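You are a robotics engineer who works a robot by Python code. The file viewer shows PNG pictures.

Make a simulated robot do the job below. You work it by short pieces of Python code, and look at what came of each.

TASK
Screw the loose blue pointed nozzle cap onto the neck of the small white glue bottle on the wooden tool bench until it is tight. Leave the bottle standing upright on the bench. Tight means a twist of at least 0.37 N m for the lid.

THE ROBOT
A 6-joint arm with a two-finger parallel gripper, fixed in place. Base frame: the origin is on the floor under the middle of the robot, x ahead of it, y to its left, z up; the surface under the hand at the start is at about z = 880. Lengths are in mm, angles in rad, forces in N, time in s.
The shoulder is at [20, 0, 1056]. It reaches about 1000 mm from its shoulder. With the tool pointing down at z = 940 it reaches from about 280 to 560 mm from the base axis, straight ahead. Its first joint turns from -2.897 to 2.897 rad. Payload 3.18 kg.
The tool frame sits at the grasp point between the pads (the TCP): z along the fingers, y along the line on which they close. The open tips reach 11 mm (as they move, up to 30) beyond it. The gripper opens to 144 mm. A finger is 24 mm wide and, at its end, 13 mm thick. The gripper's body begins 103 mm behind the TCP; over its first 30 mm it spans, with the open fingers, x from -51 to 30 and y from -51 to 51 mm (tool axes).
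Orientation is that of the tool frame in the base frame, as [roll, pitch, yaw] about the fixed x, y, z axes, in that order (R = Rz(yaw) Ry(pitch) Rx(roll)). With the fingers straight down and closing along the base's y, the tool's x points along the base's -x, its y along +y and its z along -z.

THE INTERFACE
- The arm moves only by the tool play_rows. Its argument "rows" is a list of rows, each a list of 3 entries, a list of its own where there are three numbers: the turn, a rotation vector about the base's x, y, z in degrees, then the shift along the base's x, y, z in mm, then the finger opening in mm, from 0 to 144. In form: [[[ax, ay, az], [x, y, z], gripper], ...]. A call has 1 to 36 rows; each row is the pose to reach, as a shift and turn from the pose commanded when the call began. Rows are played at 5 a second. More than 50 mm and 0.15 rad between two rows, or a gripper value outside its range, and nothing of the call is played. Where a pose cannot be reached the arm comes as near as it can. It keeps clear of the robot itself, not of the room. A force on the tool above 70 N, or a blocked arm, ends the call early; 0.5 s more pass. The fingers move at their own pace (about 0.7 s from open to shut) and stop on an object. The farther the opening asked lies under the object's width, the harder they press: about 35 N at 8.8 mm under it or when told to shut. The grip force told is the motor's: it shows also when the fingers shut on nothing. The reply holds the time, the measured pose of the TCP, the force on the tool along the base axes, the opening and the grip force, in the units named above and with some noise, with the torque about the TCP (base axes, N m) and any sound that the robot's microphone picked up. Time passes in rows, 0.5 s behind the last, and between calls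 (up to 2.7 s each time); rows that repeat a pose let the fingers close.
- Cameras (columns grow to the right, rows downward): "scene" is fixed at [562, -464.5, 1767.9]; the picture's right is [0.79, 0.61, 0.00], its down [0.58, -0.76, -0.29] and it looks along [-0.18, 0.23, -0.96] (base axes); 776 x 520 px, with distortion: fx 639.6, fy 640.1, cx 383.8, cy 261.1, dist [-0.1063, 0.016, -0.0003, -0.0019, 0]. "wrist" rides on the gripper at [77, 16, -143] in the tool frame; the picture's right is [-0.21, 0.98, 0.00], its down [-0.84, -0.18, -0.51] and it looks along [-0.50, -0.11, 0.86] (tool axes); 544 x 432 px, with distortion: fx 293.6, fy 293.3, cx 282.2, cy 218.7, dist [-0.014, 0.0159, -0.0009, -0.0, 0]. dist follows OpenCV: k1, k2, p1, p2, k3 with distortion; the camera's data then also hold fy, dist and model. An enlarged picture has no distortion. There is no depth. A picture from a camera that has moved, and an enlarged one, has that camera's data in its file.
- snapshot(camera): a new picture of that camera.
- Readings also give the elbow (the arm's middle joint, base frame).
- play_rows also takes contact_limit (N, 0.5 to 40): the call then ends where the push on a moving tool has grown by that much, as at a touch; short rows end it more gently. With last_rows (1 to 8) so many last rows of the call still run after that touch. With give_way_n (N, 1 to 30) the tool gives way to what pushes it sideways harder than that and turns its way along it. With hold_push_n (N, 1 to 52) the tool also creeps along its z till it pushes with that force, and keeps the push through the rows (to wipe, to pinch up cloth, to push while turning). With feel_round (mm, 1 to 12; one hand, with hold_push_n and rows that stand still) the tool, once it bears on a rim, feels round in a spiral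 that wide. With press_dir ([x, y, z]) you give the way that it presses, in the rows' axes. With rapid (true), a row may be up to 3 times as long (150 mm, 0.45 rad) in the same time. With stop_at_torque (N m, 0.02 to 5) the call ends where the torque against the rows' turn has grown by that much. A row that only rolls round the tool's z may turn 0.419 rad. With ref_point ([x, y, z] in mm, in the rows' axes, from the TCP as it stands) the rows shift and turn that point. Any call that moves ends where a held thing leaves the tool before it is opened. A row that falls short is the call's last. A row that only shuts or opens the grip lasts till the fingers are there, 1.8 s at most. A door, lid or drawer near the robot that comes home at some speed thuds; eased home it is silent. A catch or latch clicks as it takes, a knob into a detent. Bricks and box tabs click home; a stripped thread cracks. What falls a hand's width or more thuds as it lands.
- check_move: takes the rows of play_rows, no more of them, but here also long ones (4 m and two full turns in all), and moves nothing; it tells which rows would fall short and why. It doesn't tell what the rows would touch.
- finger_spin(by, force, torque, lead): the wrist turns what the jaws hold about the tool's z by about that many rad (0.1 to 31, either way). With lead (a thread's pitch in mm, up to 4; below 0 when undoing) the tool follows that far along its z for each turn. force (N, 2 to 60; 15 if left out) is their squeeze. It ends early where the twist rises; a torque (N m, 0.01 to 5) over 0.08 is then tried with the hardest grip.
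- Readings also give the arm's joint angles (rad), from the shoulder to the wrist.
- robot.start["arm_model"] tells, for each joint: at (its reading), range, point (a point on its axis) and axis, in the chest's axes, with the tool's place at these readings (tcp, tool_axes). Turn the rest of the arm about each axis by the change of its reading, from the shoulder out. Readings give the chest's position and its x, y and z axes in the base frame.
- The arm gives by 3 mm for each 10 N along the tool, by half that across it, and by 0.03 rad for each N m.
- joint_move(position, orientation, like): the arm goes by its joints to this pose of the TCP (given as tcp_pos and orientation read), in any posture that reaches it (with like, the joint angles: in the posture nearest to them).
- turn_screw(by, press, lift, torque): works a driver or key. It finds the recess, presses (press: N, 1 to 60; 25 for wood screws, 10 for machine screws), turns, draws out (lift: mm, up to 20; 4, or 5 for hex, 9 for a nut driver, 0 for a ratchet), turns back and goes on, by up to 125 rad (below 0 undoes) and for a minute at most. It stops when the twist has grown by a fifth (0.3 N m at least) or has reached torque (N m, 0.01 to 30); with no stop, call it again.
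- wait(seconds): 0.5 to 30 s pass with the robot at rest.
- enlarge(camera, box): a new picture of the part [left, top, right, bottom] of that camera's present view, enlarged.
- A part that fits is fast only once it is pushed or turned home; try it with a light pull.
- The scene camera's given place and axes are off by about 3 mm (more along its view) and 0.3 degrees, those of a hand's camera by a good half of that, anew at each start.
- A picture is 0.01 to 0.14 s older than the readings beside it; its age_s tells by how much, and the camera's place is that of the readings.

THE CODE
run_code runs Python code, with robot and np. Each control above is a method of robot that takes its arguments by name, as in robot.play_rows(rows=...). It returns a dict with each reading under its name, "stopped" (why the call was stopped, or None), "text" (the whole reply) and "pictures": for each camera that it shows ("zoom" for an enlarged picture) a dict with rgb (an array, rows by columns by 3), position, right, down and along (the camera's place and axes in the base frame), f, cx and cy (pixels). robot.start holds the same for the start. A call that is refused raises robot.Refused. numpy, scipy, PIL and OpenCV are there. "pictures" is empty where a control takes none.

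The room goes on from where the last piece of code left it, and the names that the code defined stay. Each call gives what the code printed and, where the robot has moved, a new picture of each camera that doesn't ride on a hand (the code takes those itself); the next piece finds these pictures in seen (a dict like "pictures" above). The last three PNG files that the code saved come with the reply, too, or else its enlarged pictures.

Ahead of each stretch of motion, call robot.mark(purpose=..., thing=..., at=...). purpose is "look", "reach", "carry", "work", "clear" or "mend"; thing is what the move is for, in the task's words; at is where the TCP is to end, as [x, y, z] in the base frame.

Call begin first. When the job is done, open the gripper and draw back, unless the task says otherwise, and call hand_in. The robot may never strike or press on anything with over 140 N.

Request:
begin()

```text
The code runs in /workdir/runs/start0.
time: 0.0
tcp_pos: [429.6, -81.0, 957.1]
orientation: [3.141, 0.0, 3.141]
wrist_force: [0.0, 0.4, 0.8]
moment: [-0.02, 0.02, -0.04]
gripper_width: 143.7
grip_force: 0.0
joint angles: [0.194, 0.281, 0.0, 2.039, 0.0, 0.822, -0.194]
elbow: [164.8, -30.0, 1425.3]
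chest position: [-0.7, -0.1, 1056.4]
chest axes: [[1.0, 0.0, 0.0], [0.0, 1.0, 0.0], [0.0, 0.0, 1.0]]
at 0 s; pictures: scene
```

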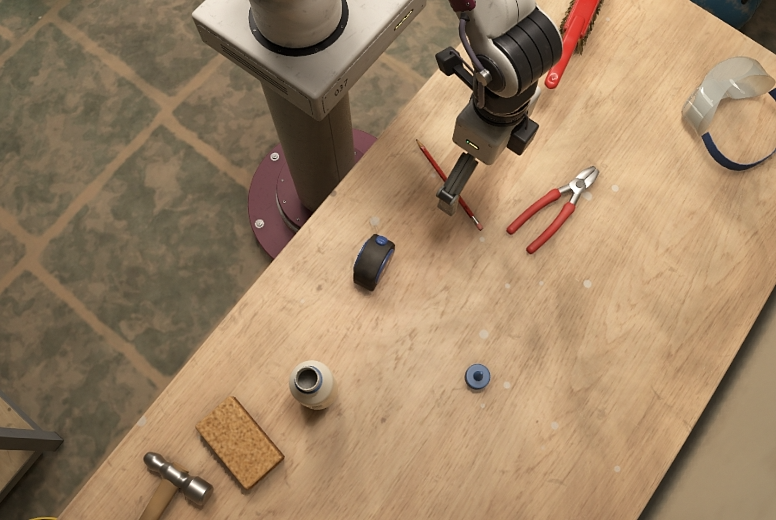

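```python
from PIL import Image
print(robot.start.keys())
print({k:v for k,v in robot.start.items() if k not in('pictures',)})
p=robot.start['pictures']['scene']
print({k:v for k,v in p.items() if k!='rgb'})
z1=robot.enlarge(camera='scene',box=[272,345,352,425])
z2=robot.enlarge(camera='scene',box=[448,347,508,407])
w=robot.snapshot(camera='wrist')
for n,z in(('z1',z1),('z2',z2)):
    q=z['pictures']['zoom'];print({k:v for k,v in q.items() if k!='rgb'},q['rgb'].shape)
    Image.fromarray(q['rgb']).save(n+'.png')
q=w['pictures']['wrist'];print({k:v for k,v in q.items() if k!='rgb'})
Image.fromarray(q['rgb']).save('w.png')
```

```text
dict_keys(['stopped', 'text', 'time', 'tcp_pos', 'orientation', 'wrist_force', 'moment', 'gripper_width', 'grip_force', 'joint angles', 'elbow', 'chest position', 'chest axes', 'pictures', 'arm_model'])
{'stopped': None, 'text': 'time: 0.0\ntcp_pos: [429.6, -81.0, 957.1]\norientation: [3.141, 0.0, 3.141]\nwrist_force: [0.0, 0.4, 0.8]\nmoment: [-0.02, 0.02, -0.04]\ngripper_width: 143.7\ngrip_force: 0.0\njoint angles: [0.194, 0.281, 0.0, 2.039, 0.0, 0.822, -0.194]\nelbow: [164.8, -30.0, 1425.3]\nchest position: [-0.7, -0.1, 1056.4]\nchest axes: [[1.0, 0.0, 0.0], [0.0, 1.0, 0.0], [0.0, 0.0, 1.0]]', 'time': 0.0, 'tcp_pos': [429.6, -81.0, 957.1], 'orientation': [3.141, 0.0, 3.141], 'wrist_force': [0.0, 0.4, 0.8], 'moment': [-0.02, 0.02, -0.04], 'gripper_width': 143.7, 'grip_force': 0.0, 'joint angles': [0.194, 0.281, 0.0, 2.039, 0.0, 0.822, -0.194], 'elbow': [164.8, -30.0, 1425.3], 'chest position': [-0.7, -0.1, 1056.4], 'chest axes': [[1.0, 0.0, 0.0], [0.0, 1.0, 0.0], [0.0, 0.0, 1.0]], 'arm_model': {'at': [0.19286, 0.2817, 0.0, 2.03785, 0.0, 0.82222, -0.19286], 'range': [[-2.86234, 2.86234], [-1.46608, 2.05949], [0.0, 0.0], [0.03491, 2.56563], [-2.86234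, 2.86234], [-2.00713, 0.95993], [-3.00197, 3.00197]], 'point': [[20.0, 0.0, -168.4], [20.0, 0.0, 0.0], [52.2, -6.3, 113.4], [163.4, -28.0, 367.3], [266.4, -48.1, 322.1], [431.0, -80.3, 166.3], [431.0, -80.3, 96.3]], 'axis': [[0.0, 0.0, -1.0], [0.1917, 0.9815, 0.0], [0.0, 0.0, 0.0], [0.1917, 0.9815, 0.0], [0.719, -0.1404, -0.6807], [0.1917, 0.9815, 0.0], [-0.0001, 0.0, -1.0]], 'slides': [False, False, False, False, False, False, False], 'tcp': [431.0, -80.3, -99.7], 'tool_axes': [[-1.0, 0.0, 0.0001], [0.0, 1.0, 0.0], [-0.0001, 0.0, -1.0]]}}
{'position': array([ 562. , -464.5, 1767.9]), 'right': array([0.7917, 0.6109, 0.    ]), 'down': array([ 0.5841, -0.7571, -0.2926]), 'along': array([-0.1787,  0.2316, -0.9563]), 'f': 639.6, 'cx': 383.8, 'cy': 261.1, 'fy': 640.1, 'dist': array([-0.1063,  0.016 , -0.0003, -0.0019,  0.    ]), 'model': 'radial', 'age_s': 0.104}
{'position': array([ 562. , -464.5, 1767.9]), 'right': array([0.7917, 0.6109, 0.    ]), 'down': array([ 0.5841, -0.7571, -0.2926]), 'along': array([-0.1787,  0.2316, -0.9563]), 'f': 4078.6, 'cx': 848.9, 'cy': -535.7, 'age_s': 0.104} (519, 776, 3)
{'position': array([ 562. , -464.5, 1767.9]), 'right': array([0.7917, 0.6109, 0.    ]), 'down': array([ 0.5841, -0.7571, -0.2926]), 'along': array([-0.1787,  0.2316, -0.9563]), 'f': 5428.6, 'cx': -418.6, 'cy': -731.4, 'age_s': 0.104} (519, 776, 3)
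{'position': array([ 355. ,  -64.2, 1100.5]), 'right': array([ 2.085e-01,  9.781e-01, -5.000e-04]), 'down': array([ 0.8432, -0.1794,  0.5067]), 'along': array([ 0.4956, -0.1061, -0.8621]), 'f': 293.6, 'cx': 282.2, 'cy': 218.7, 'fy': 293.3, 'dist': array([-0.014 ,  0.0159, -0.0009, -0.    ,  0.    ]), 'model': 'radial', 'age_s': 0.106}
at 0 s; pictures: z1.png, z2.png, w.png
```

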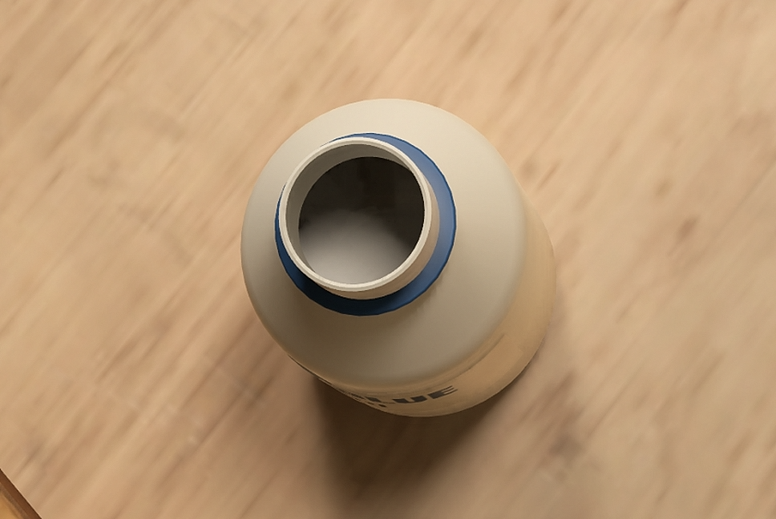

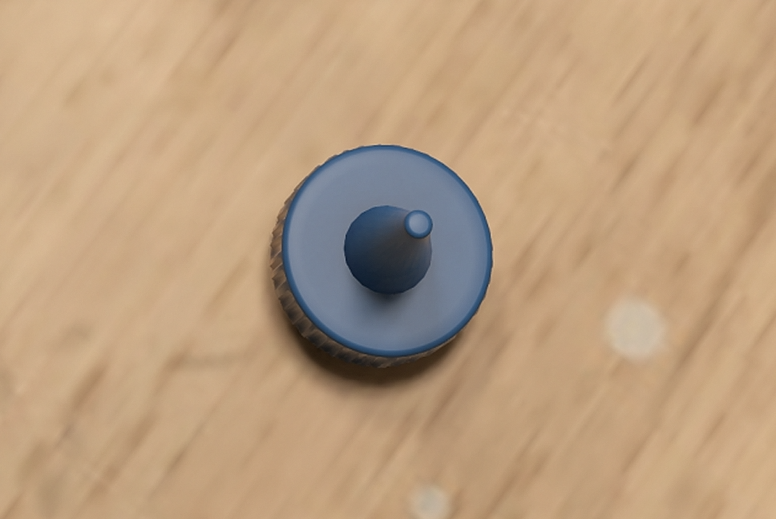

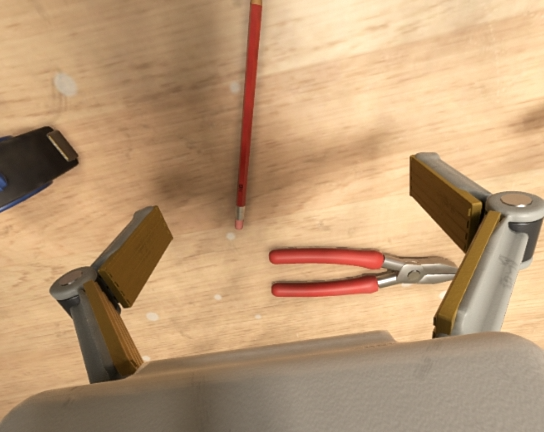

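```python
import cv2
from scipy.spatial.transform import Rotation as Rot
def ray(q,u,v):
    K=np.array([[q['f'],0,q['cx']],[0,q.get('fy',q['f']),q['cy']],[0,0,1.]])
    d=np.array(q['dist'],float) if 'dist' in q else np.zeros(5)
    x,y=cv2.undistortPoints(np.array([[[u,v]]],float),K,d)[0,0]
    r=x*np.array(q['right'])+y*np.array(q['down'])+np.array(q['along'])
    return np.array(q['position'],float),r/np.linalg.norm(r)
def onz(q,u,v,z):
    o,r=ray(q,u,v);return o+r*(z-o[2])/r[2]
def proj(q,P):
    P=np.atleast_2d(P)-np.array(q['position'])
    R=np.array([q['right'],q['down'],q['along']])
    c=P@R.T
    K=np.array([[q['f'],0,q['cx']],[0,q.get('fy',q['f']),q['cy']],[0,0,1.]])
    d=np.array(q['dist'],float) if 'dist' in q else np.zeros(5)
    return cv2.projectPoints(c,np.zeros(3),np.zeros(3),K,d)[0][:,0]
def tri(*rs):
    A=np.zeros((3,3));b=np.zeros(3)
    for o,r in rs:
        M=np.eye(3)-np.outer(r,r);A+=M;b+=M@o
    P=np.linalg.solve(A,b)
    return P,[float(np.linalg.norm(np.cross(P-o,r))) for o,r in rs]
S0=robot.start['pictures']['scene'];W0=w['pictures']['wrist'];Z1=z1['pictures']['zoom'];Z2=z2['pictures']['zoom']
np.set_printoptions(precision=2,suppress=True)
print(tri(ray(S0,376,222),ray(W0,66,84)))
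print(tri(ray(S0,481,229),ray(W0,239,226)))
for z in (880,890,895,900,920,930):
    print(z,'captop',onz(Z2,387.5,250,z),'tip',onz(Z2,419,223,z), 'd',np.linalg.norm(onz(Z2,282,250,z)-onz(Z2,493,250,z)))
for z in (880,940,960,980,990,1000,1010):
    print(z,'neck',onz(Z1,356,215,z),np.linalg.norm(onz(Z1,279,215,z)-onz(Z1,433,215,z)),'base',onz(Z1,420,281,z))
za=robot.enlarge(camera='scene',box=[440,190,610,310])['pictures']['zoom']
Image.fromarray(za['rgb']).save('za.png')
Image.fromarray(W0['rgb']).resize((1088,864),Image.LANCZOS).save('w.png')
```

```text
(array([ 348.57, -210.33,  884.56]), [2.519679841546297, 2.51967984154641])
(array([ 478.81, -126.76,  887.19]), [2.1868376306934354, 2.1868376306935757])
880 captop [ 601.11 -301.35  880.  ] tip [ 602.66 -294.67  880.  ] d 34.19636697455383
890 captop [ 600.67 -303.18  890.  ] tip [ 602.2  -296.58  890.  ] d 33.81122938051671
895 captop [ 600.45 -304.1   895.  ] tip [ 601.97 -297.54  895.  ] d 33.618660583498084
900 captop [ 600.23 -305.02  900.  ] tip [ 601.74 -298.5   900.  ] d 33.42609178647954
920 captop [ 599.35 -308.7   920.  ] tip [ 600.83 -302.32  920.  ] d 32.65581659840543
930 captop [ 598.91 -310.53  930.  ] tip [ 600.37 -304.23  930.  ] d 32.27067900436839
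880 neck [ 415.33 -448.31  880.  ] 33.18812992833145 base [ 435.15 -450.71  880.  ]
940 neck [ 425.24 -449.4   940.  ] 30.945436161353346 base [ 443.72 -451.65  940.  ]
960 neck [ 428.54 -449.77  960.  ] 30.197871572360594 base [ 446.58 -451.96  960.  ]
980 neck [ 431.85 -450.13  980.  ] 29.45030698336792 base [ 449.44 -452.27  980.  ]
990 neck [ 433.5  -450.31  990.  ] 29.076524688871565 base [ 450.86 -452.42  990.  ]
1000 neck [ 435.15 -450.5  1000.  ] 28.702742394375168 base [ 452.29 -452.58 1000.  ]
1010 neck [ 436.8  -450.68 1010.  ] 28.328960099878845 base [ 453.72 -452.73 1010.  ]
at 0 s; pictures: za.png, w.png
```

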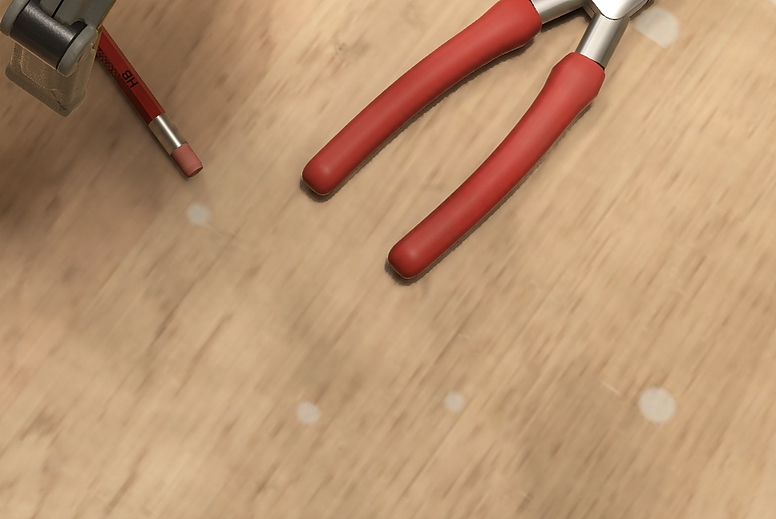

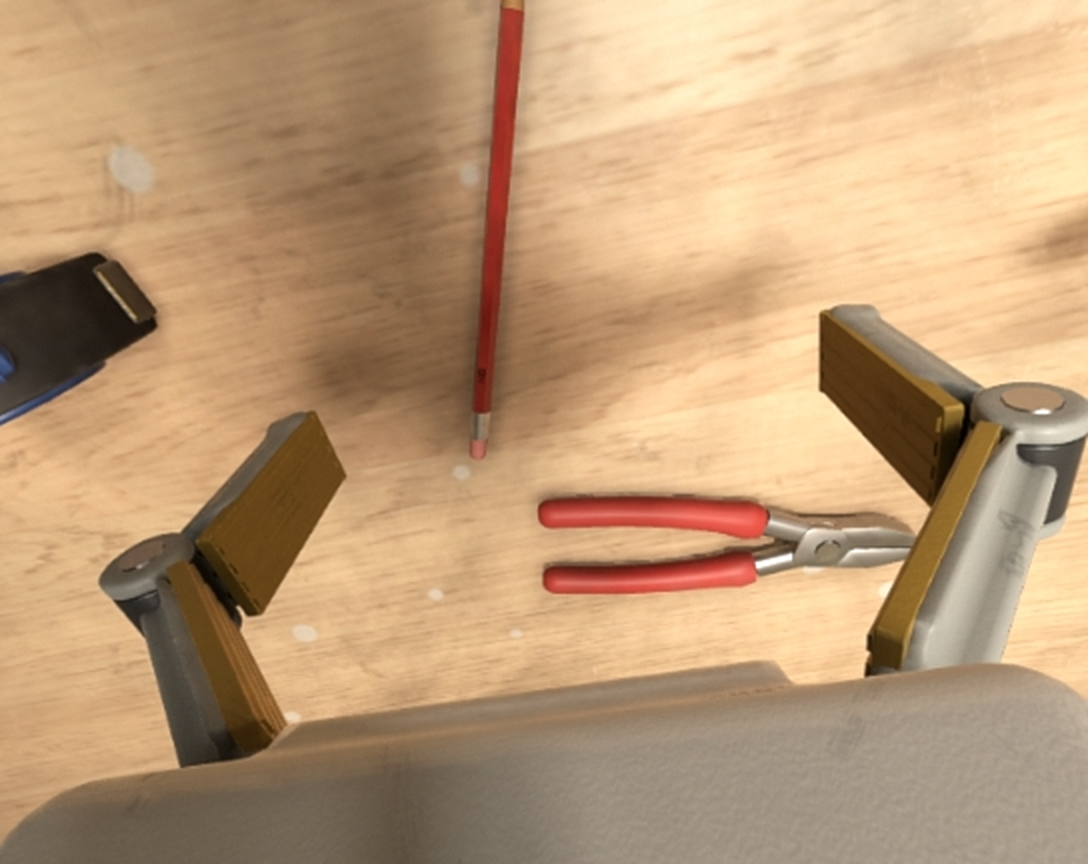

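```python
from scipy.optimize import least_squares
AM=robot.start['arm_model'];CH=np.array(robot.start['chest position'])
J=[0,1,3,4,5,6]
def fk(q7):
    R=np.eye(3);t=np.zeros(3)
    for i in J:
        a=np.array(AM['axis'][i]);a=a/np.linalg.norm(a);p=np.array(AM['point'][i])
        Ri=Rot.from_rotvec(a*(q7[i]-AM['at'][i])).as_matrix()
        t=t+R@(p-Ri@p);R=R@Ri
    return R@np.array(AM['tcp'])+t+CH, R@np.array(AM['tool_axes']).T
LO=np.array([AM['range'][i][0] for i in J]);HI=np.array([AM['range'][i][1] for i in J])
def q7(q6): return np.array([q6[0],q6[1],0,q6[2],q6[3],q6[4],q6[5]])
def ik(P,R,q0=None):
    q0=np.array([0.7,0.6,1.4,0,0.7,0]) if q0 is None else q0
    def f(q):
        p,r=fk(q7(q));return np.r_[(p-P),300*Rot.from_matrix(r@R.T).as_rotvec()]
    s=least_squares(f,q0);return s.x,np.linalg.norm(s.fun),min((s.x-LO).min(),(HI-s.x).min())
R0=np.diag([-1.,1,-1])
def Rl(az,lean):
    # fingers lean toward azimuth az (deg); closing axis stays level
    return Rot.from_euler('z',az,degrees=True).as_matrix()@Rot.from_euler('y',-lean,degrees=True).as_matrix()@R0
print(fk(robot.start['joint angles']))
B=np.array([436,-450.5,1003.]);azB=np.degrees(np.arctan2(B[1],B[0]-20));print(azB)
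for L in (10,13,15,20,25,30,35,45):
    ok=[]
    for d in range(-100,101,5):
        R=Rl(azB+d,L);q,e,m=ik(B-R[:,2]*25,R)
        if e<.1 and m>0.01: ok.append(d)
    print(L,(min(ok),max(ok)) if ok else None)
C=np.array([600.4,-304,886.]);azC=np.degrees(np.arctan2(C[1],C[0]-20));print(azC)
for L in (5,8,20,25,30):
    ok=[]
    for d in range(-100,101,5):
        R=Rl(azC+d,L);q,e,m=ik(C-R[:,2]*25,R)
        if e<.1 and m>0.01: ok.append(d)
    print('cap',L,(min(ok),max(ok)) if ok else None)
P0=np.array(robot.start['tcp_pos'])
print(robot.check_move(rows=[[[0,0,0],list(B+[0,0,25]-P0),60]])['text'])
print(robot.check_move(rows=[[[0,0,0],list(C+[0,0,25]-P0),60]])['text'])
```

```text
(array([429.81, -80.79, 956.68]), array([[-1.,  0., -0.],
       [-0.,  1.,  0.],
       [ 0.,  0., -1.]]))
-47.280047148438605
10 None
13 (-10, 10)
15 (-25, 25)
20 (-40, 40)
25 (-50, 50)
30 (-50, 50)
35 (-55, 55)
45 (-50, 50)
-27.644499847282745
cap 5 None
cap 8 (-30, 30)
cap 20 (-60, 60)
cap 25 (-65, 65)
cap 30 (-65, 65)
would fall short: row 1 (row 1: joint 5 at its end (1 is at the shoulder); short by 214.0 mm and 0.017 rad; no clear posture reaches the last pose from here; it does with the tool turned by [-0.192, -0.192, 0.0] rad about the base axes)
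would fall short: row 1 (row 1: joint 5 at its end (1 is at the shoulder); short by 105.0 mm and 0.0 rad; no clear posture reaches the last pose from here; it does with the tool turned by [-0.262, 0.0, 0.0] rad about the base axes)
at 0 s; pictures: scene
```

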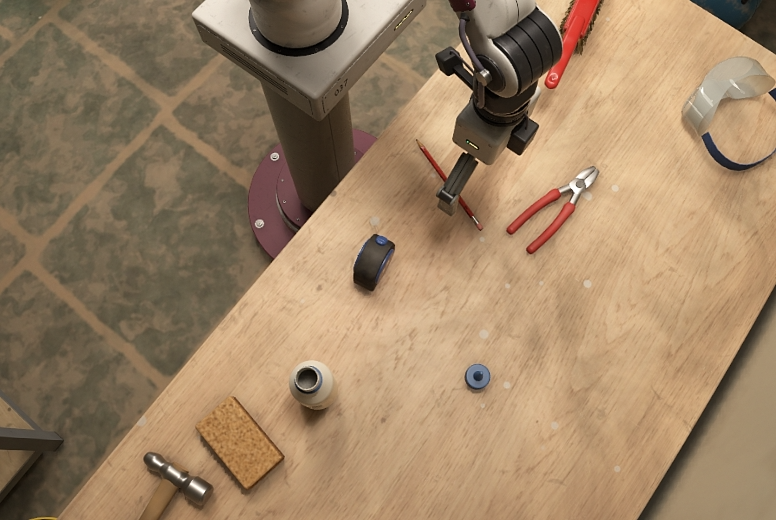

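```python
def circ(c,r,n=200,ax=None):
    t=np.linspace(0,2*np.pi,n);P=np.c_[r*np.cos(t),r*np.sin(t),0*t]
    if ax is not None: P=P@ax.T
    return P+np.array(c)
def overlay(q,cs,name,crop=None,s=2):
    im=cv2.resize(q['rgb'],None,fx=s,fy=s,interpolation=cv2.INTER_CUBIC)
    for P in cs:
        for u,v in proj(q,P)[::2]:
            cv2.circle(im,(int(round((u+.5)*s-.5)),int(round((v+.5)*s-.5))),1,(0,255,0),-1)
    if crop: im=im[crop[1]*s:crop[3]*s,crop[0]*s:crop[2]*s]
    Image.fromarray(im).save(name)
zt=1008
c=onz(Z1,356,214.5,zt);print(c)
overlay(Z1,[circ(c,14.2),circ([c[0],c[1],zt-17],17),circ([c[0],c[1],zt-45],27.5),circ([c[0],c[1],883],27.5)],'o1.png',[200,60,600,460])
c2=onz(Z2,387.5,250.5,897)
overlay(Z2,[circ(c2,16.8),circ([c2[0],c2[1],880],16.8),circ([c2[0],c2[1],932],2.2)],'o2.png',[230,110,540,410],3)
```

```text
[ 436.41 -450.57 1008.  ]
at 0 s; pictures: o1.png, o2.png
```

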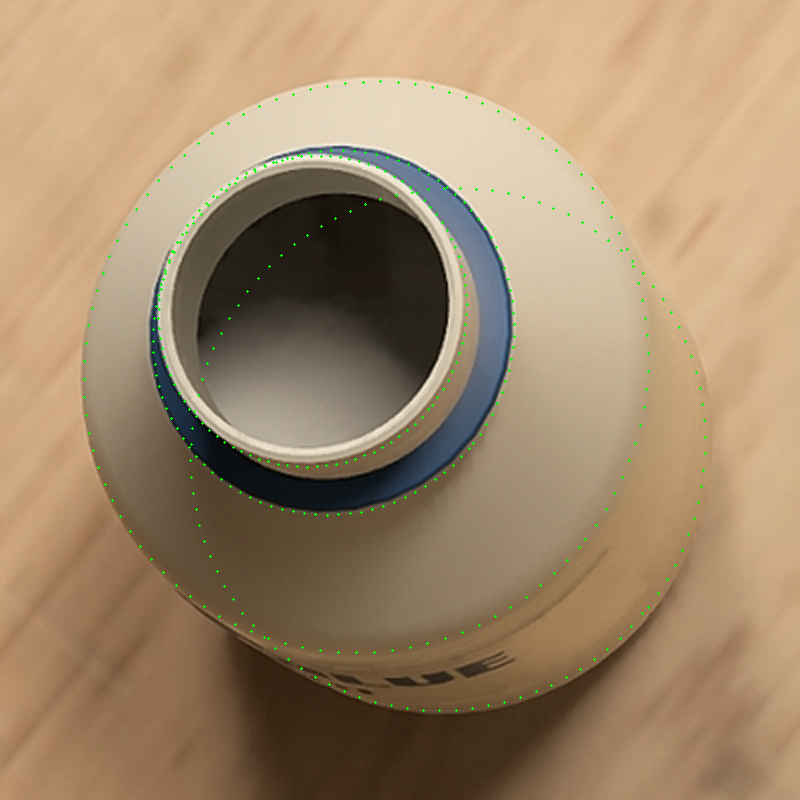

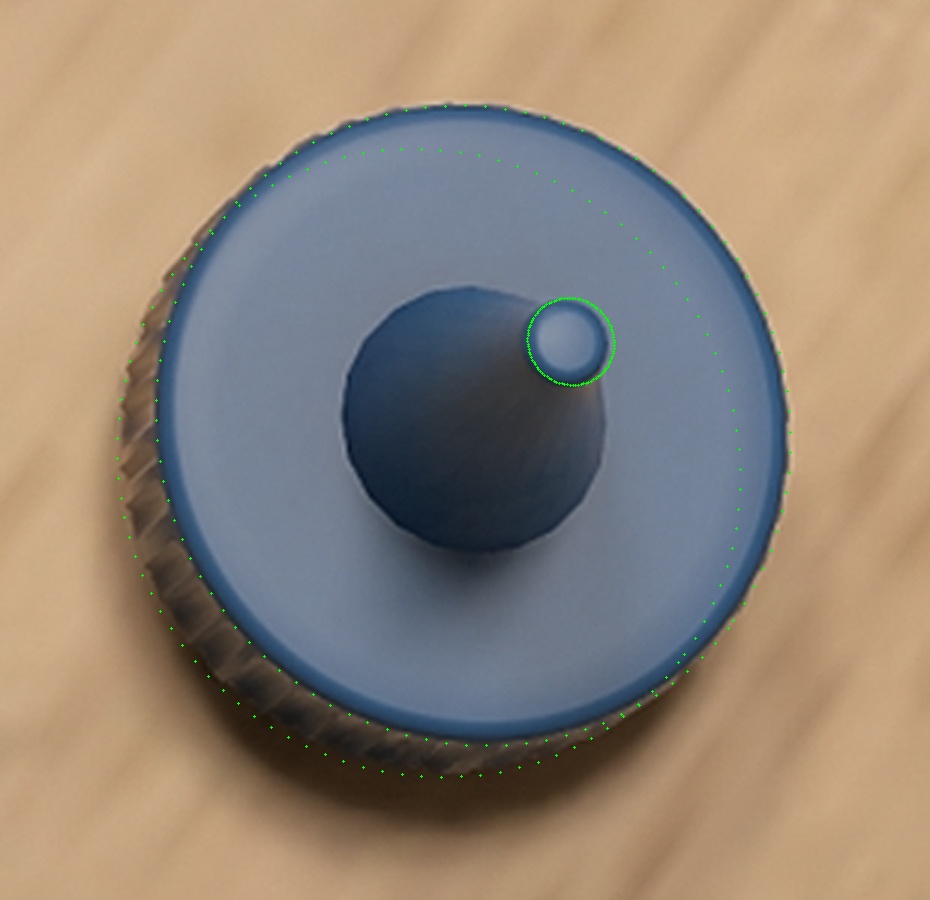

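```python
def pose(r): return np.array(r['tcp_pos'],float),Rot.from_euler('xyz',r['orientation']).as_matrix()
cmdP=P0.copy();cmdR=R0.copy();cmdG=144.
def mkrows(poses):
    return [[[float(x) for x in Rot.from_matrix(R@cmdR.T).as_rotvec(degrees=True)],[float(x) for x in (P-cmdP)],float(g)] for P,R,g in poses]
def play(poses,**k):
    global cmdP,cmdR,cmdG,last
    last=robot.play_rows(rows=mkrows(poses),**k)
    if last['stopped']:
        cmdP,cmdR=pose(last);cmdG=poses[-1][2]
    else: cmdP,cmdR,cmdG=np.array(poses[-1][0],float),poses[-1][1],poses[-1][2]
    print(last['text']);return last
def ease(n): 
    t=np.arange(1,n+1)/n;return t*t*(3-2*t)
def slerp(Ra,Rb,s): return Rot.from_rotvec(s*Rot.from_matrix(Rb@Ra.T).as_rotvec()).as_matrix()@Ra
def line(P,R,g,n,arc=0,frm=None):
    Pa,Ra,ga=frm if frm else (cmdP,cmdR,cmdG)
    return [(Pa+(P-Pa)*s+np.array([0,0,arc*4*s*(1-s)]),slerp(Ra,R,s),ga+(g-ga)*s) for s in ease(n)]
LEAN=25
Rg=Rl(0,LEAN)
pre=np.array([604,-304.3,886.5])-Rg[:,2]*(28+62)
ps=line(pre,Rg,52,12,arc=18)
print(pre,robot.check_move(rows=mkrows(ps))['text'])
robot.mark(purpose='reach',thing='blue pointed nozzle cap',at=[592,-304,912])
r1=play(ps)
W1=robot.snapshot(camera='wrist')['pictures']['wrist']
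Image.fromarray(W1['rgb']).resize((1088,864),Image.LANCZOS).save('w.png')
```

```text
[ 565.96 -304.3   968.07] every row is in reach
time: 3.1
tcp_pos: [568.0, -305.1, 967.2]
orientation: [-3.138, 0.43, -3.137]
wrist_force: [0.8, -0.5, -0.1]
moment: [-0.03, -0.02, 0.01]
gripper_width: 53.3
grip_force: 0.1
joint angles: [0.609, 0.545, 0.0, 1.648, 0.419, 0.632, -0.915]
elbow: [213.3, -133.7, 1370.5]
joints allow a turn about the tool's z of: [3.84, -2.094]
chest position: [-0.7, -0.1, 1056.4]
chest axes: [[1.0, 0.0, 0.0], [0.0, 1.0, 0.0], [0.0, 0.0, 1.0]]
at 3 s; pictures: scene, w.png
```

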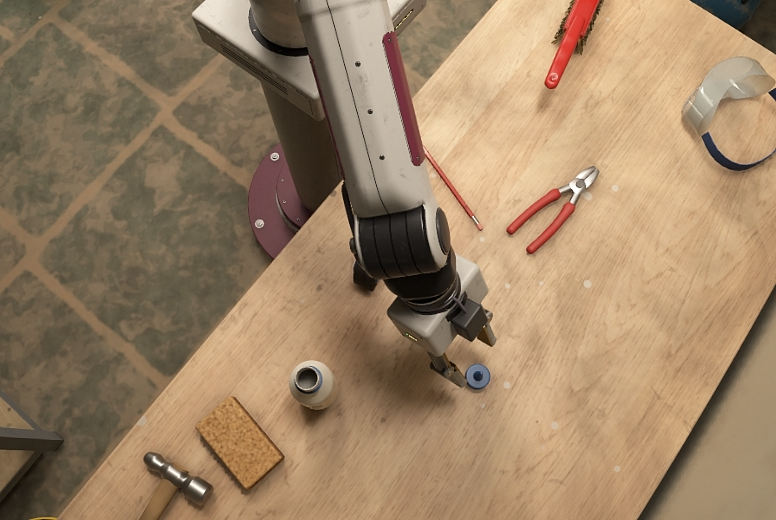

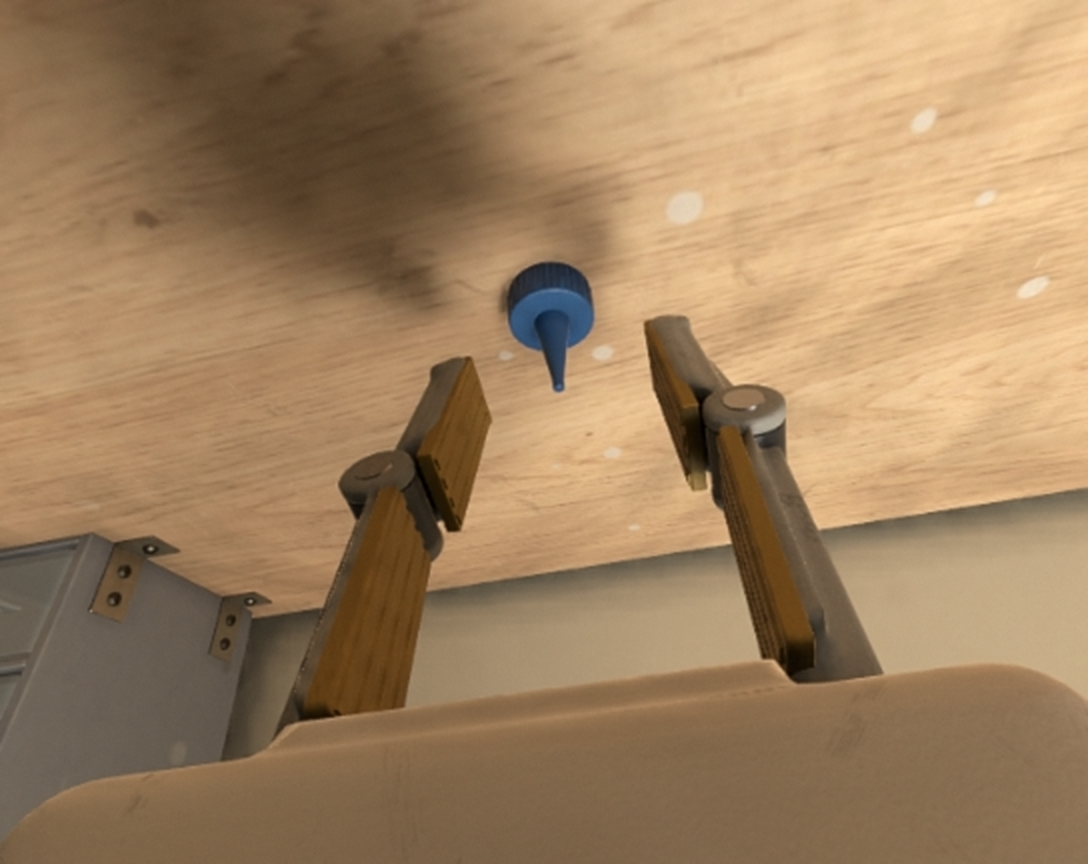

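```python
e=robot.enlarge(camera='wrist',box=[200,110,365,230]);WZ1=e['pictures']['zoom'];print(e['text']);print({k:v for k,v in WZ1.items() if k!='rgb'},WZ1['rgb'].shape)
def save2(q,name,s=2): Image.fromarray(cv2.resize(q['rgb'],None,fx=s,fy=s,interpolation=cv2.INTER_CUBIC)).save(name)
save2(WZ1,'wz.png')
SZ1=robot.enlarge(camera='scene',box=[410,310,530,410])['pictures']['zoom'];save2(SZ1,'sz.png')
```

```text
3.29 times; it has an f, cx and cy of its own
{'position': array([ 438.8, -287.6, 1065.1]), 'right': array([0.18, 0.98, 0.09]), 'down': array([ 0.55, -0.18,  0.81]), 'along': array([ 0.81, -0.1 , -0.58]), 'f': 966.4, 'cx': 270.8, 'cy': 378.1, 'age_s': 0.114} (435, 544, 3)
at 3 s; pictures: wz.png, sz.png
```

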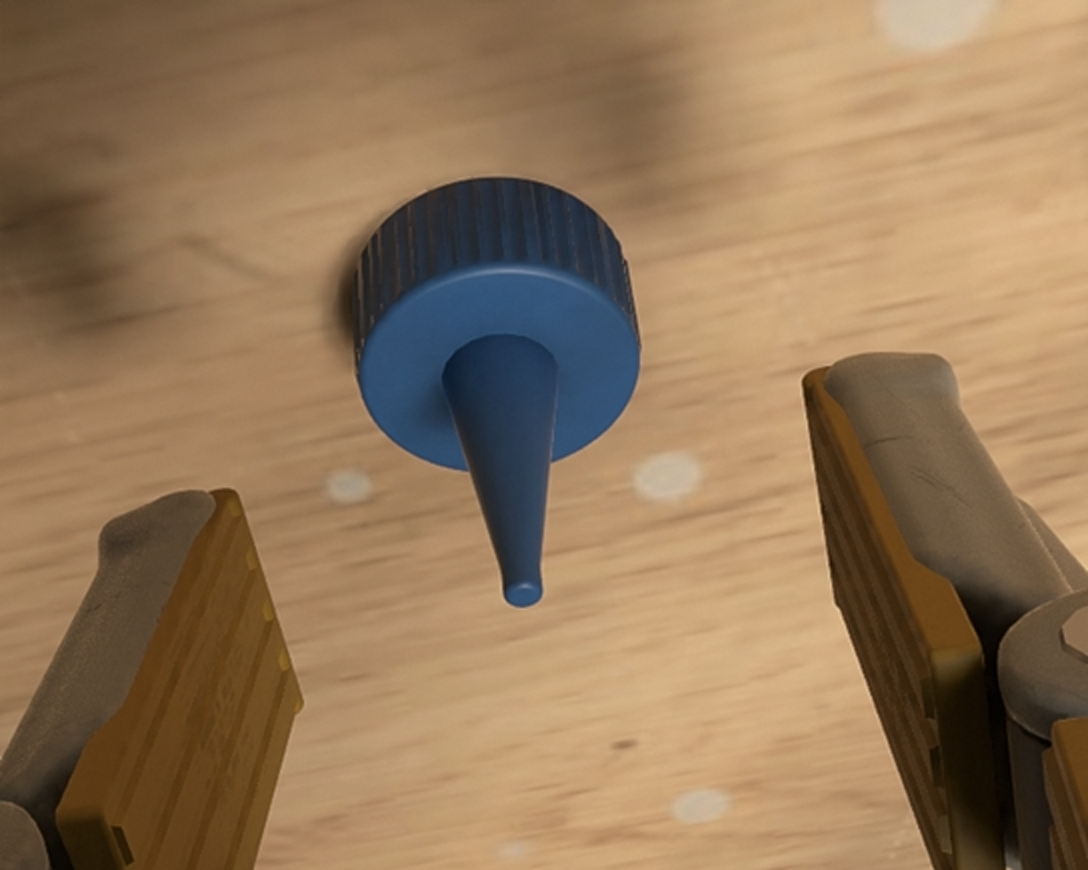

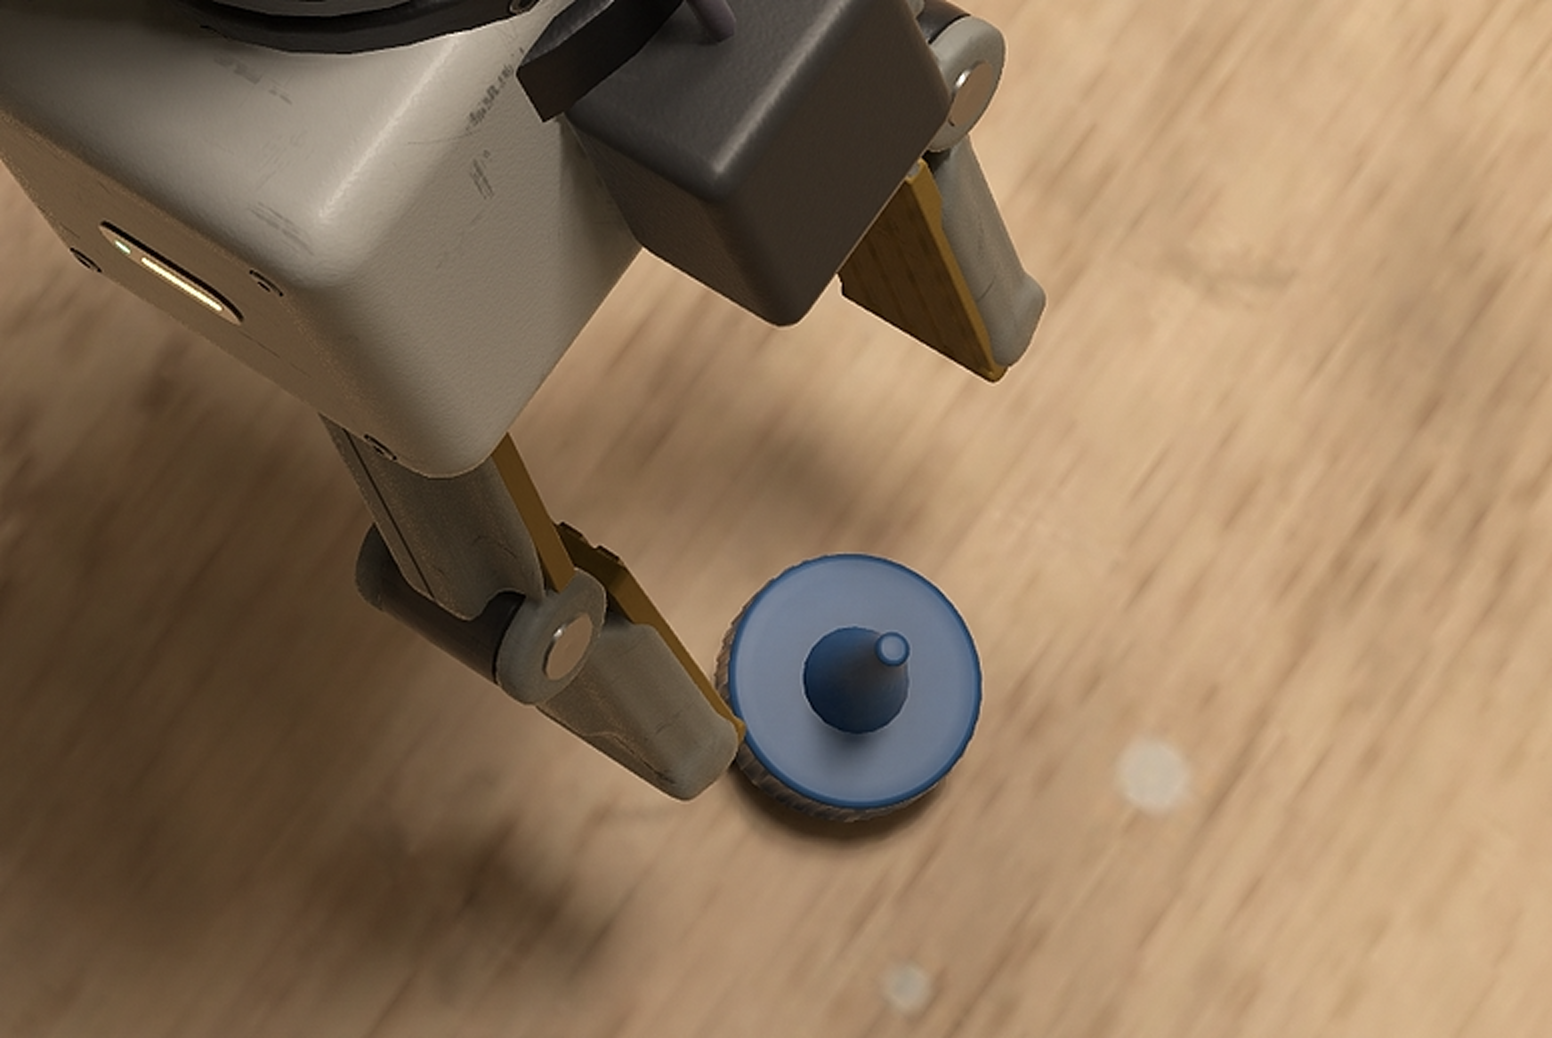

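```python
def r2(q,u,v,s=2): return ray(q,(u+.5)/s-.5,(v+.5)/s-.5)
P1,R1=pose(r1)
def tool(P,pr=None):
    p,R=pr if pr else (P1,R1);return (P-p)@R
print('cam in tool',tool(W1['position']),tool(WZ1['position']),tool(W0['position'],pose(robot.start)))
print('tip',tri(r2(WZ1,523,594),r2(SZ1,893,649)))
print('top',tri(r2(WZ1,499,371),r2(SZ1,855,681)))
print('spot',tri(r2(WZ1,668,476),r2(SZ1,1153,774)))
print('spot',tri(r2(WZ1,349,486),r2(SZ1,906,987)))
for a,b in (((303,706),(746,730)),((836,602),(994,382))):
    P,e=tri(r2(WZ1,*a),r2(SZ1,*b));print('far corner',P,e,tool(P))
def onplane_tool(rr,axis,val,pr=None):
    p,R=pr if pr else (P1,R1)
    o=(rr[0]-p)@R;d=rr[1]@R
    return o+d*(val-o[axis])/d[axis]
for z in (24,26,28,30):
    print(z,[onplane_tool(r2(WZ1,*a),2,z) for a in ((236,489),(303,706),(802,374),(836,602))])
print([onplane_tool(r2(SZ1,*a),2,27.5) for a in ((746,730),(994,382))])
```

```text
cam in tool [  76.55   17.58 -142.88] [  76.55   17.58 -142.88] [  74.61   16.84 -143.39]
tip (array([ 599.74, -306.23,  929.92]), [1.992003714223435, 1.9920037142232938])
top (array([ 599.66, -306.21,  895.35]), [2.0848809108862594, 2.0848809108862056])
spot (array([ 639.28, -289.2 ,  880.26]), [2.0815509414594717, 2.0815509414594033])
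spot (array([ 628.72, -332.24,  880.84]), [2.0441549247885678, 2.044154924788602])
far corner [ 590.1  -328.61  947.17] [1.8083439930229663, 1.8083439930228684] [-11.64 -23.52  27.46]
far corner [ 590.19 -274.22  946.24] [1.9832076023684881, 1.9832076023685168] [-11.56  30.88  28.25]
24 [array([ 14.36, -24.16,  24.  ]), array([ -9.11, -24.29,  24.  ]), array([14.37, 28.68, 24.  ]), array([-8.83, 28.66, 24.  ])]
26 [array([ 13.61, -24.66,  26.  ]), array([-10.14, -24.79,  26.  ]), array([13.63, 28.82, 26.  ]), array([-9.85, 28.79, 26.  ])]
28 [array([ 12.87, -25.16,  28.  ]), array([-11.16, -25.29,  28.  ]), array([12.88, 28.95, 28.  ]), array([-10.88,  28.92,  28.  ])]
30 [array([ 12.12, -25.66,  30.  ]), array([-12.19, -25.79,  30.  ]), array([12.14, 29.08, 30.  ]), array([-11.9 ,  29.06,  30.  ])]
[array([-12.4 , -21.87,  27.5 ]), array([-12.13,  32.69,  27.5 ])]
at 3 s; pictures: none, as the robot has not moved
```

```python
print(fk(r1['joint angles'])[0])
tgt=np.array([603,-309.8,886.8])-Rg[:,2]*29.5
off=P1-cmdP;print(tgt,off)
robot.mark(purpose='reach',thing='blue pointed nozzle cap',at=[float(x) for x in tgt])
r2_=play(line(tgt-off,Rg,46,7))
e=robot.enlarge(camera='wrist',box=[200,130,365,280]);WZ2=e['pictures']['zoom'];save2(WZ2,'wz.png')
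SZ2=robot.enlarge(camera='scene',box=[410,310,530,410])['pictures']['zoom'];save2(SZ2,'sz.png')
print(fk(r2_['joint angles'])[0],tool(WZ2['position'],pose(r2_)))
```

```text
[ 567.07 -304.24  966.29]
[ 590.53 -309.8   913.54] [ 2.04 -0.8  -0.87]
time: 4.9
tcp_pos: [590.7, -306.3, 913.4]
orientation: [3.136, 0.439, -3.141]
wrist_force: [-0.7, -0.1, -0.7]
moment: [0.05, 0.0, 0.02]
gripper_width: 46.5
grip_force: 0.1
joint angles: [0.593, 0.66, 0.0, 1.62, 0.482, 0.548, -0.97]
elbow: [244.1, -151.3, 1343.8]
joints allow a turn about the tool's z of: [3.84, -1.92]
chest position: [-0.7, -0.1, 1056.4]
chest axes: [[1.0, 0.0, 0.0], [0.0, 1.0, 0.0], [0.0, 0.0, 1.0]]
[ 589.38 -306.87  912.65] [  76.83   17.07 -142.59]
at 5 s; pictures: scene, wz.png, sz.png
```

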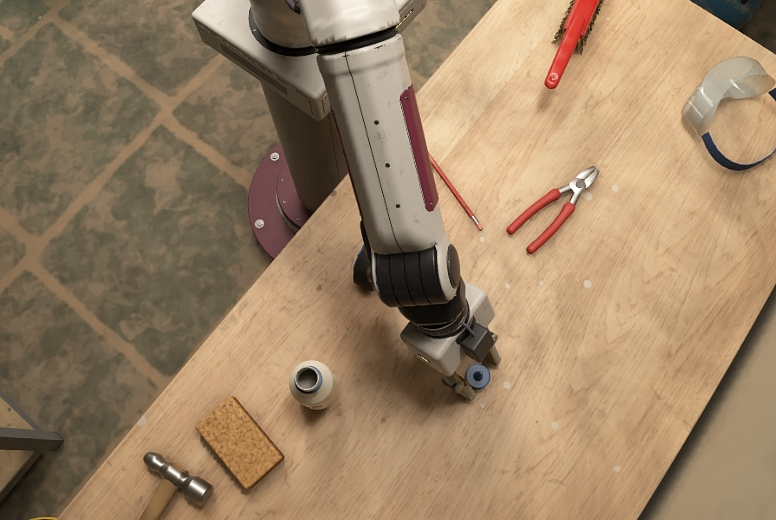

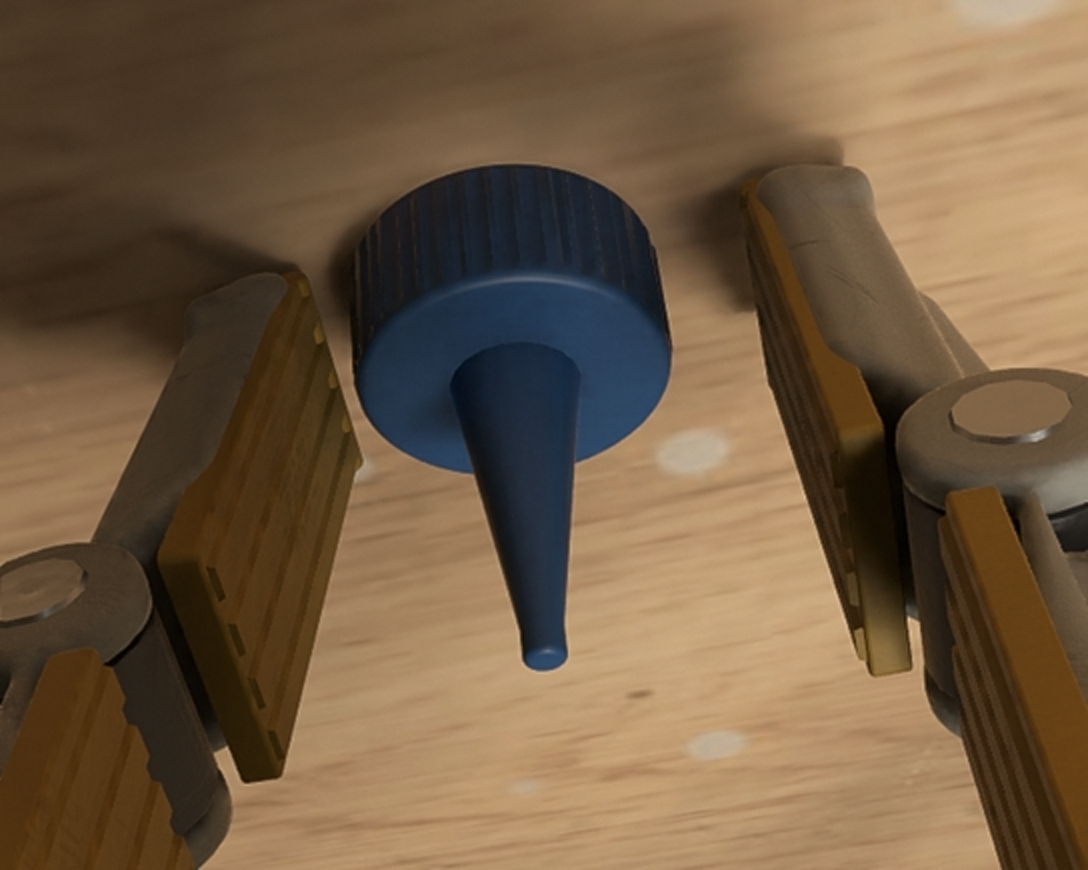

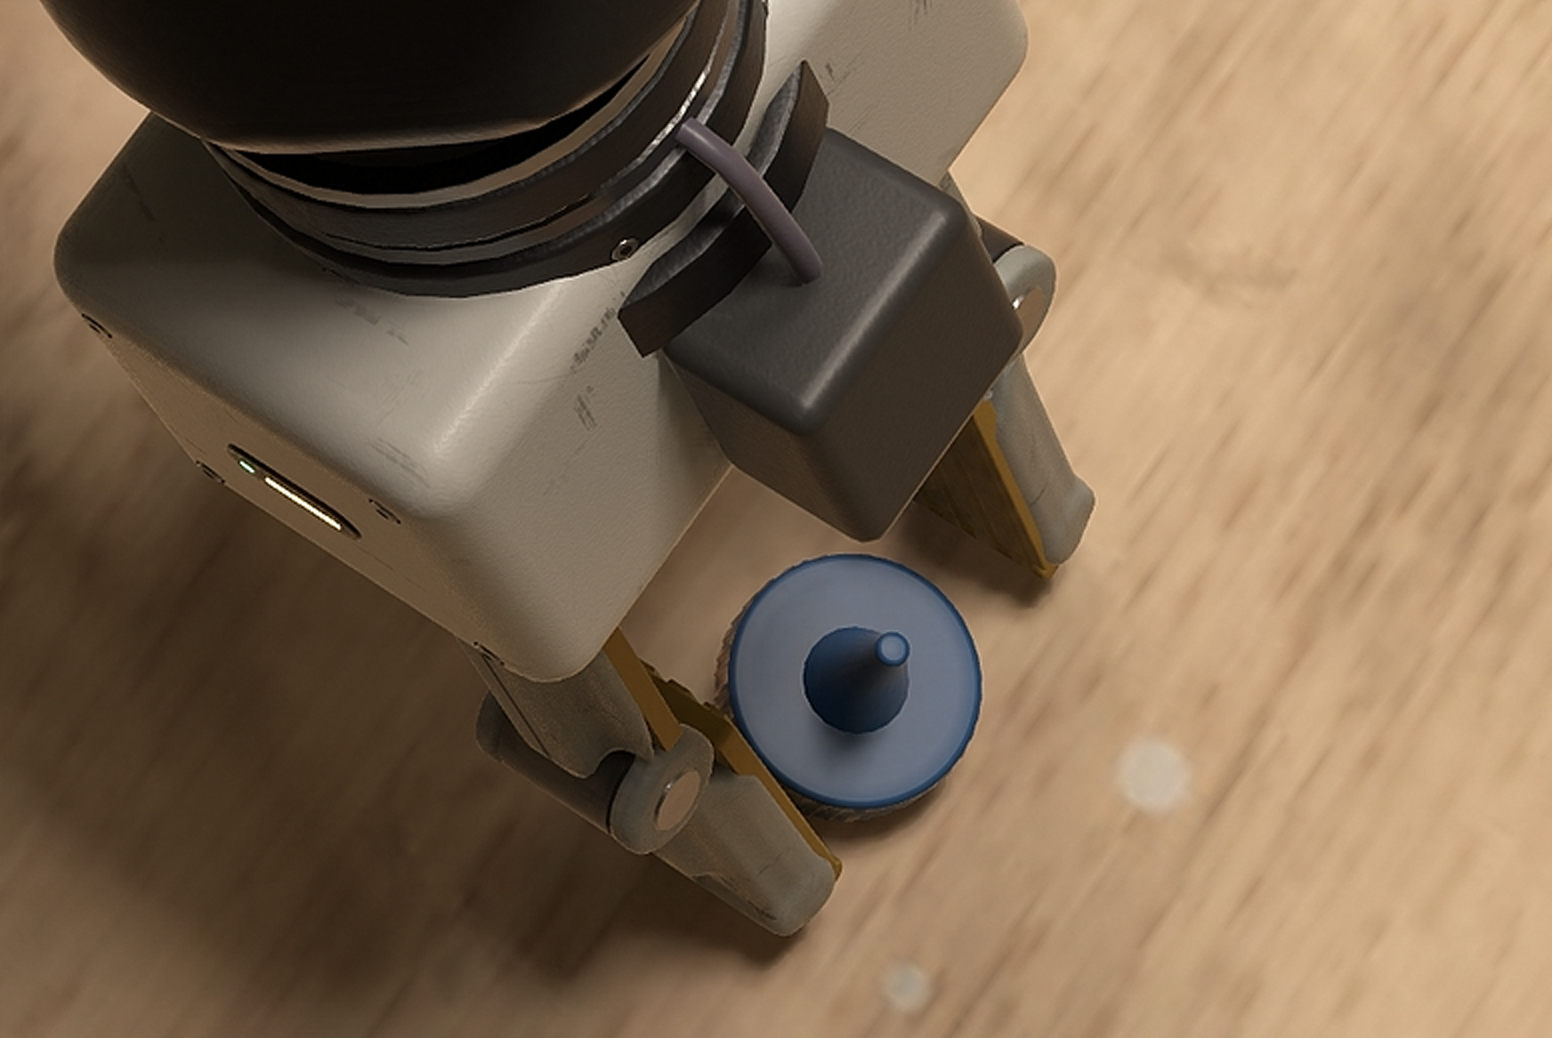

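```python
pr2=pose(r2_)
print('top',onz(WZ2,(513+.5)/2-.5,(375+.5)/2-.5,895.3),'corner',[pr2[0]+pr2[1]@onplane_tool(r2(WZ2,*a),2,29,pr2) for a in ((303,271),(363,467),(739,192),(770,385))])
Pg=cmdP+[0,-2,0]
r3=play([(Pg,Rg,40),(Pg,Rg,34),(Pg,Rg,26),(Pg,Rg,26),(Pg,Rg,26)])
e=robot.enlarge(camera='wrist',box=[200,130,365,280]);WZ3=e['pictures']['zoom'];save2(WZ3,'wz.png')
SZ3=robot.enlarge(camera='scene',box=[410,310,530,410])['pictures']['zoom'];save2(SZ3,'sz.png')
print(fk(r3['joint angles'])[0],tool(WZ3['position'],pose(r3)))
```

```text
top [ 597.68 -308.56  895.3 ] corner [array([ 590.69, -329.18,  881.21]), array([ 613.04, -329.1 ,  891.71]), array([ 591.41, -281.77,  881.85]), array([ 612.28, -281.76,  891.65])]
time: 6.6
tcp_pos: [590.3, -308.8, 912.8]
orientation: [3.136, 0.439, -3.141]
wrist_force: [0.6, 0.0, 0.7]
mean force: [0.0, 0.24, -0.06]
moment: [-0.02, 0.02, 0.01]
gripper_width: 33.3
grip_force: 25.4
joint angles: [0.597, 0.661, 0.0, 1.613, 0.482, 0.553, -0.972]
elbow: [241.9, -153.7, 1339.5]
joints allow a turn about the tool's z of: [3.84, -1.92]
chest position: [-0.7, -0.1, 1056.4]
chest axes: [[1.0, 0.0, 0.0], [0.0, 1.0, 0.0], [0.0, 0.0, 1.0]]
[ 589.84 -309.67  914.31] [  75.69   16.59 -145.49]
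at 7 s; pictures: scene, wz.png, sz.png
```

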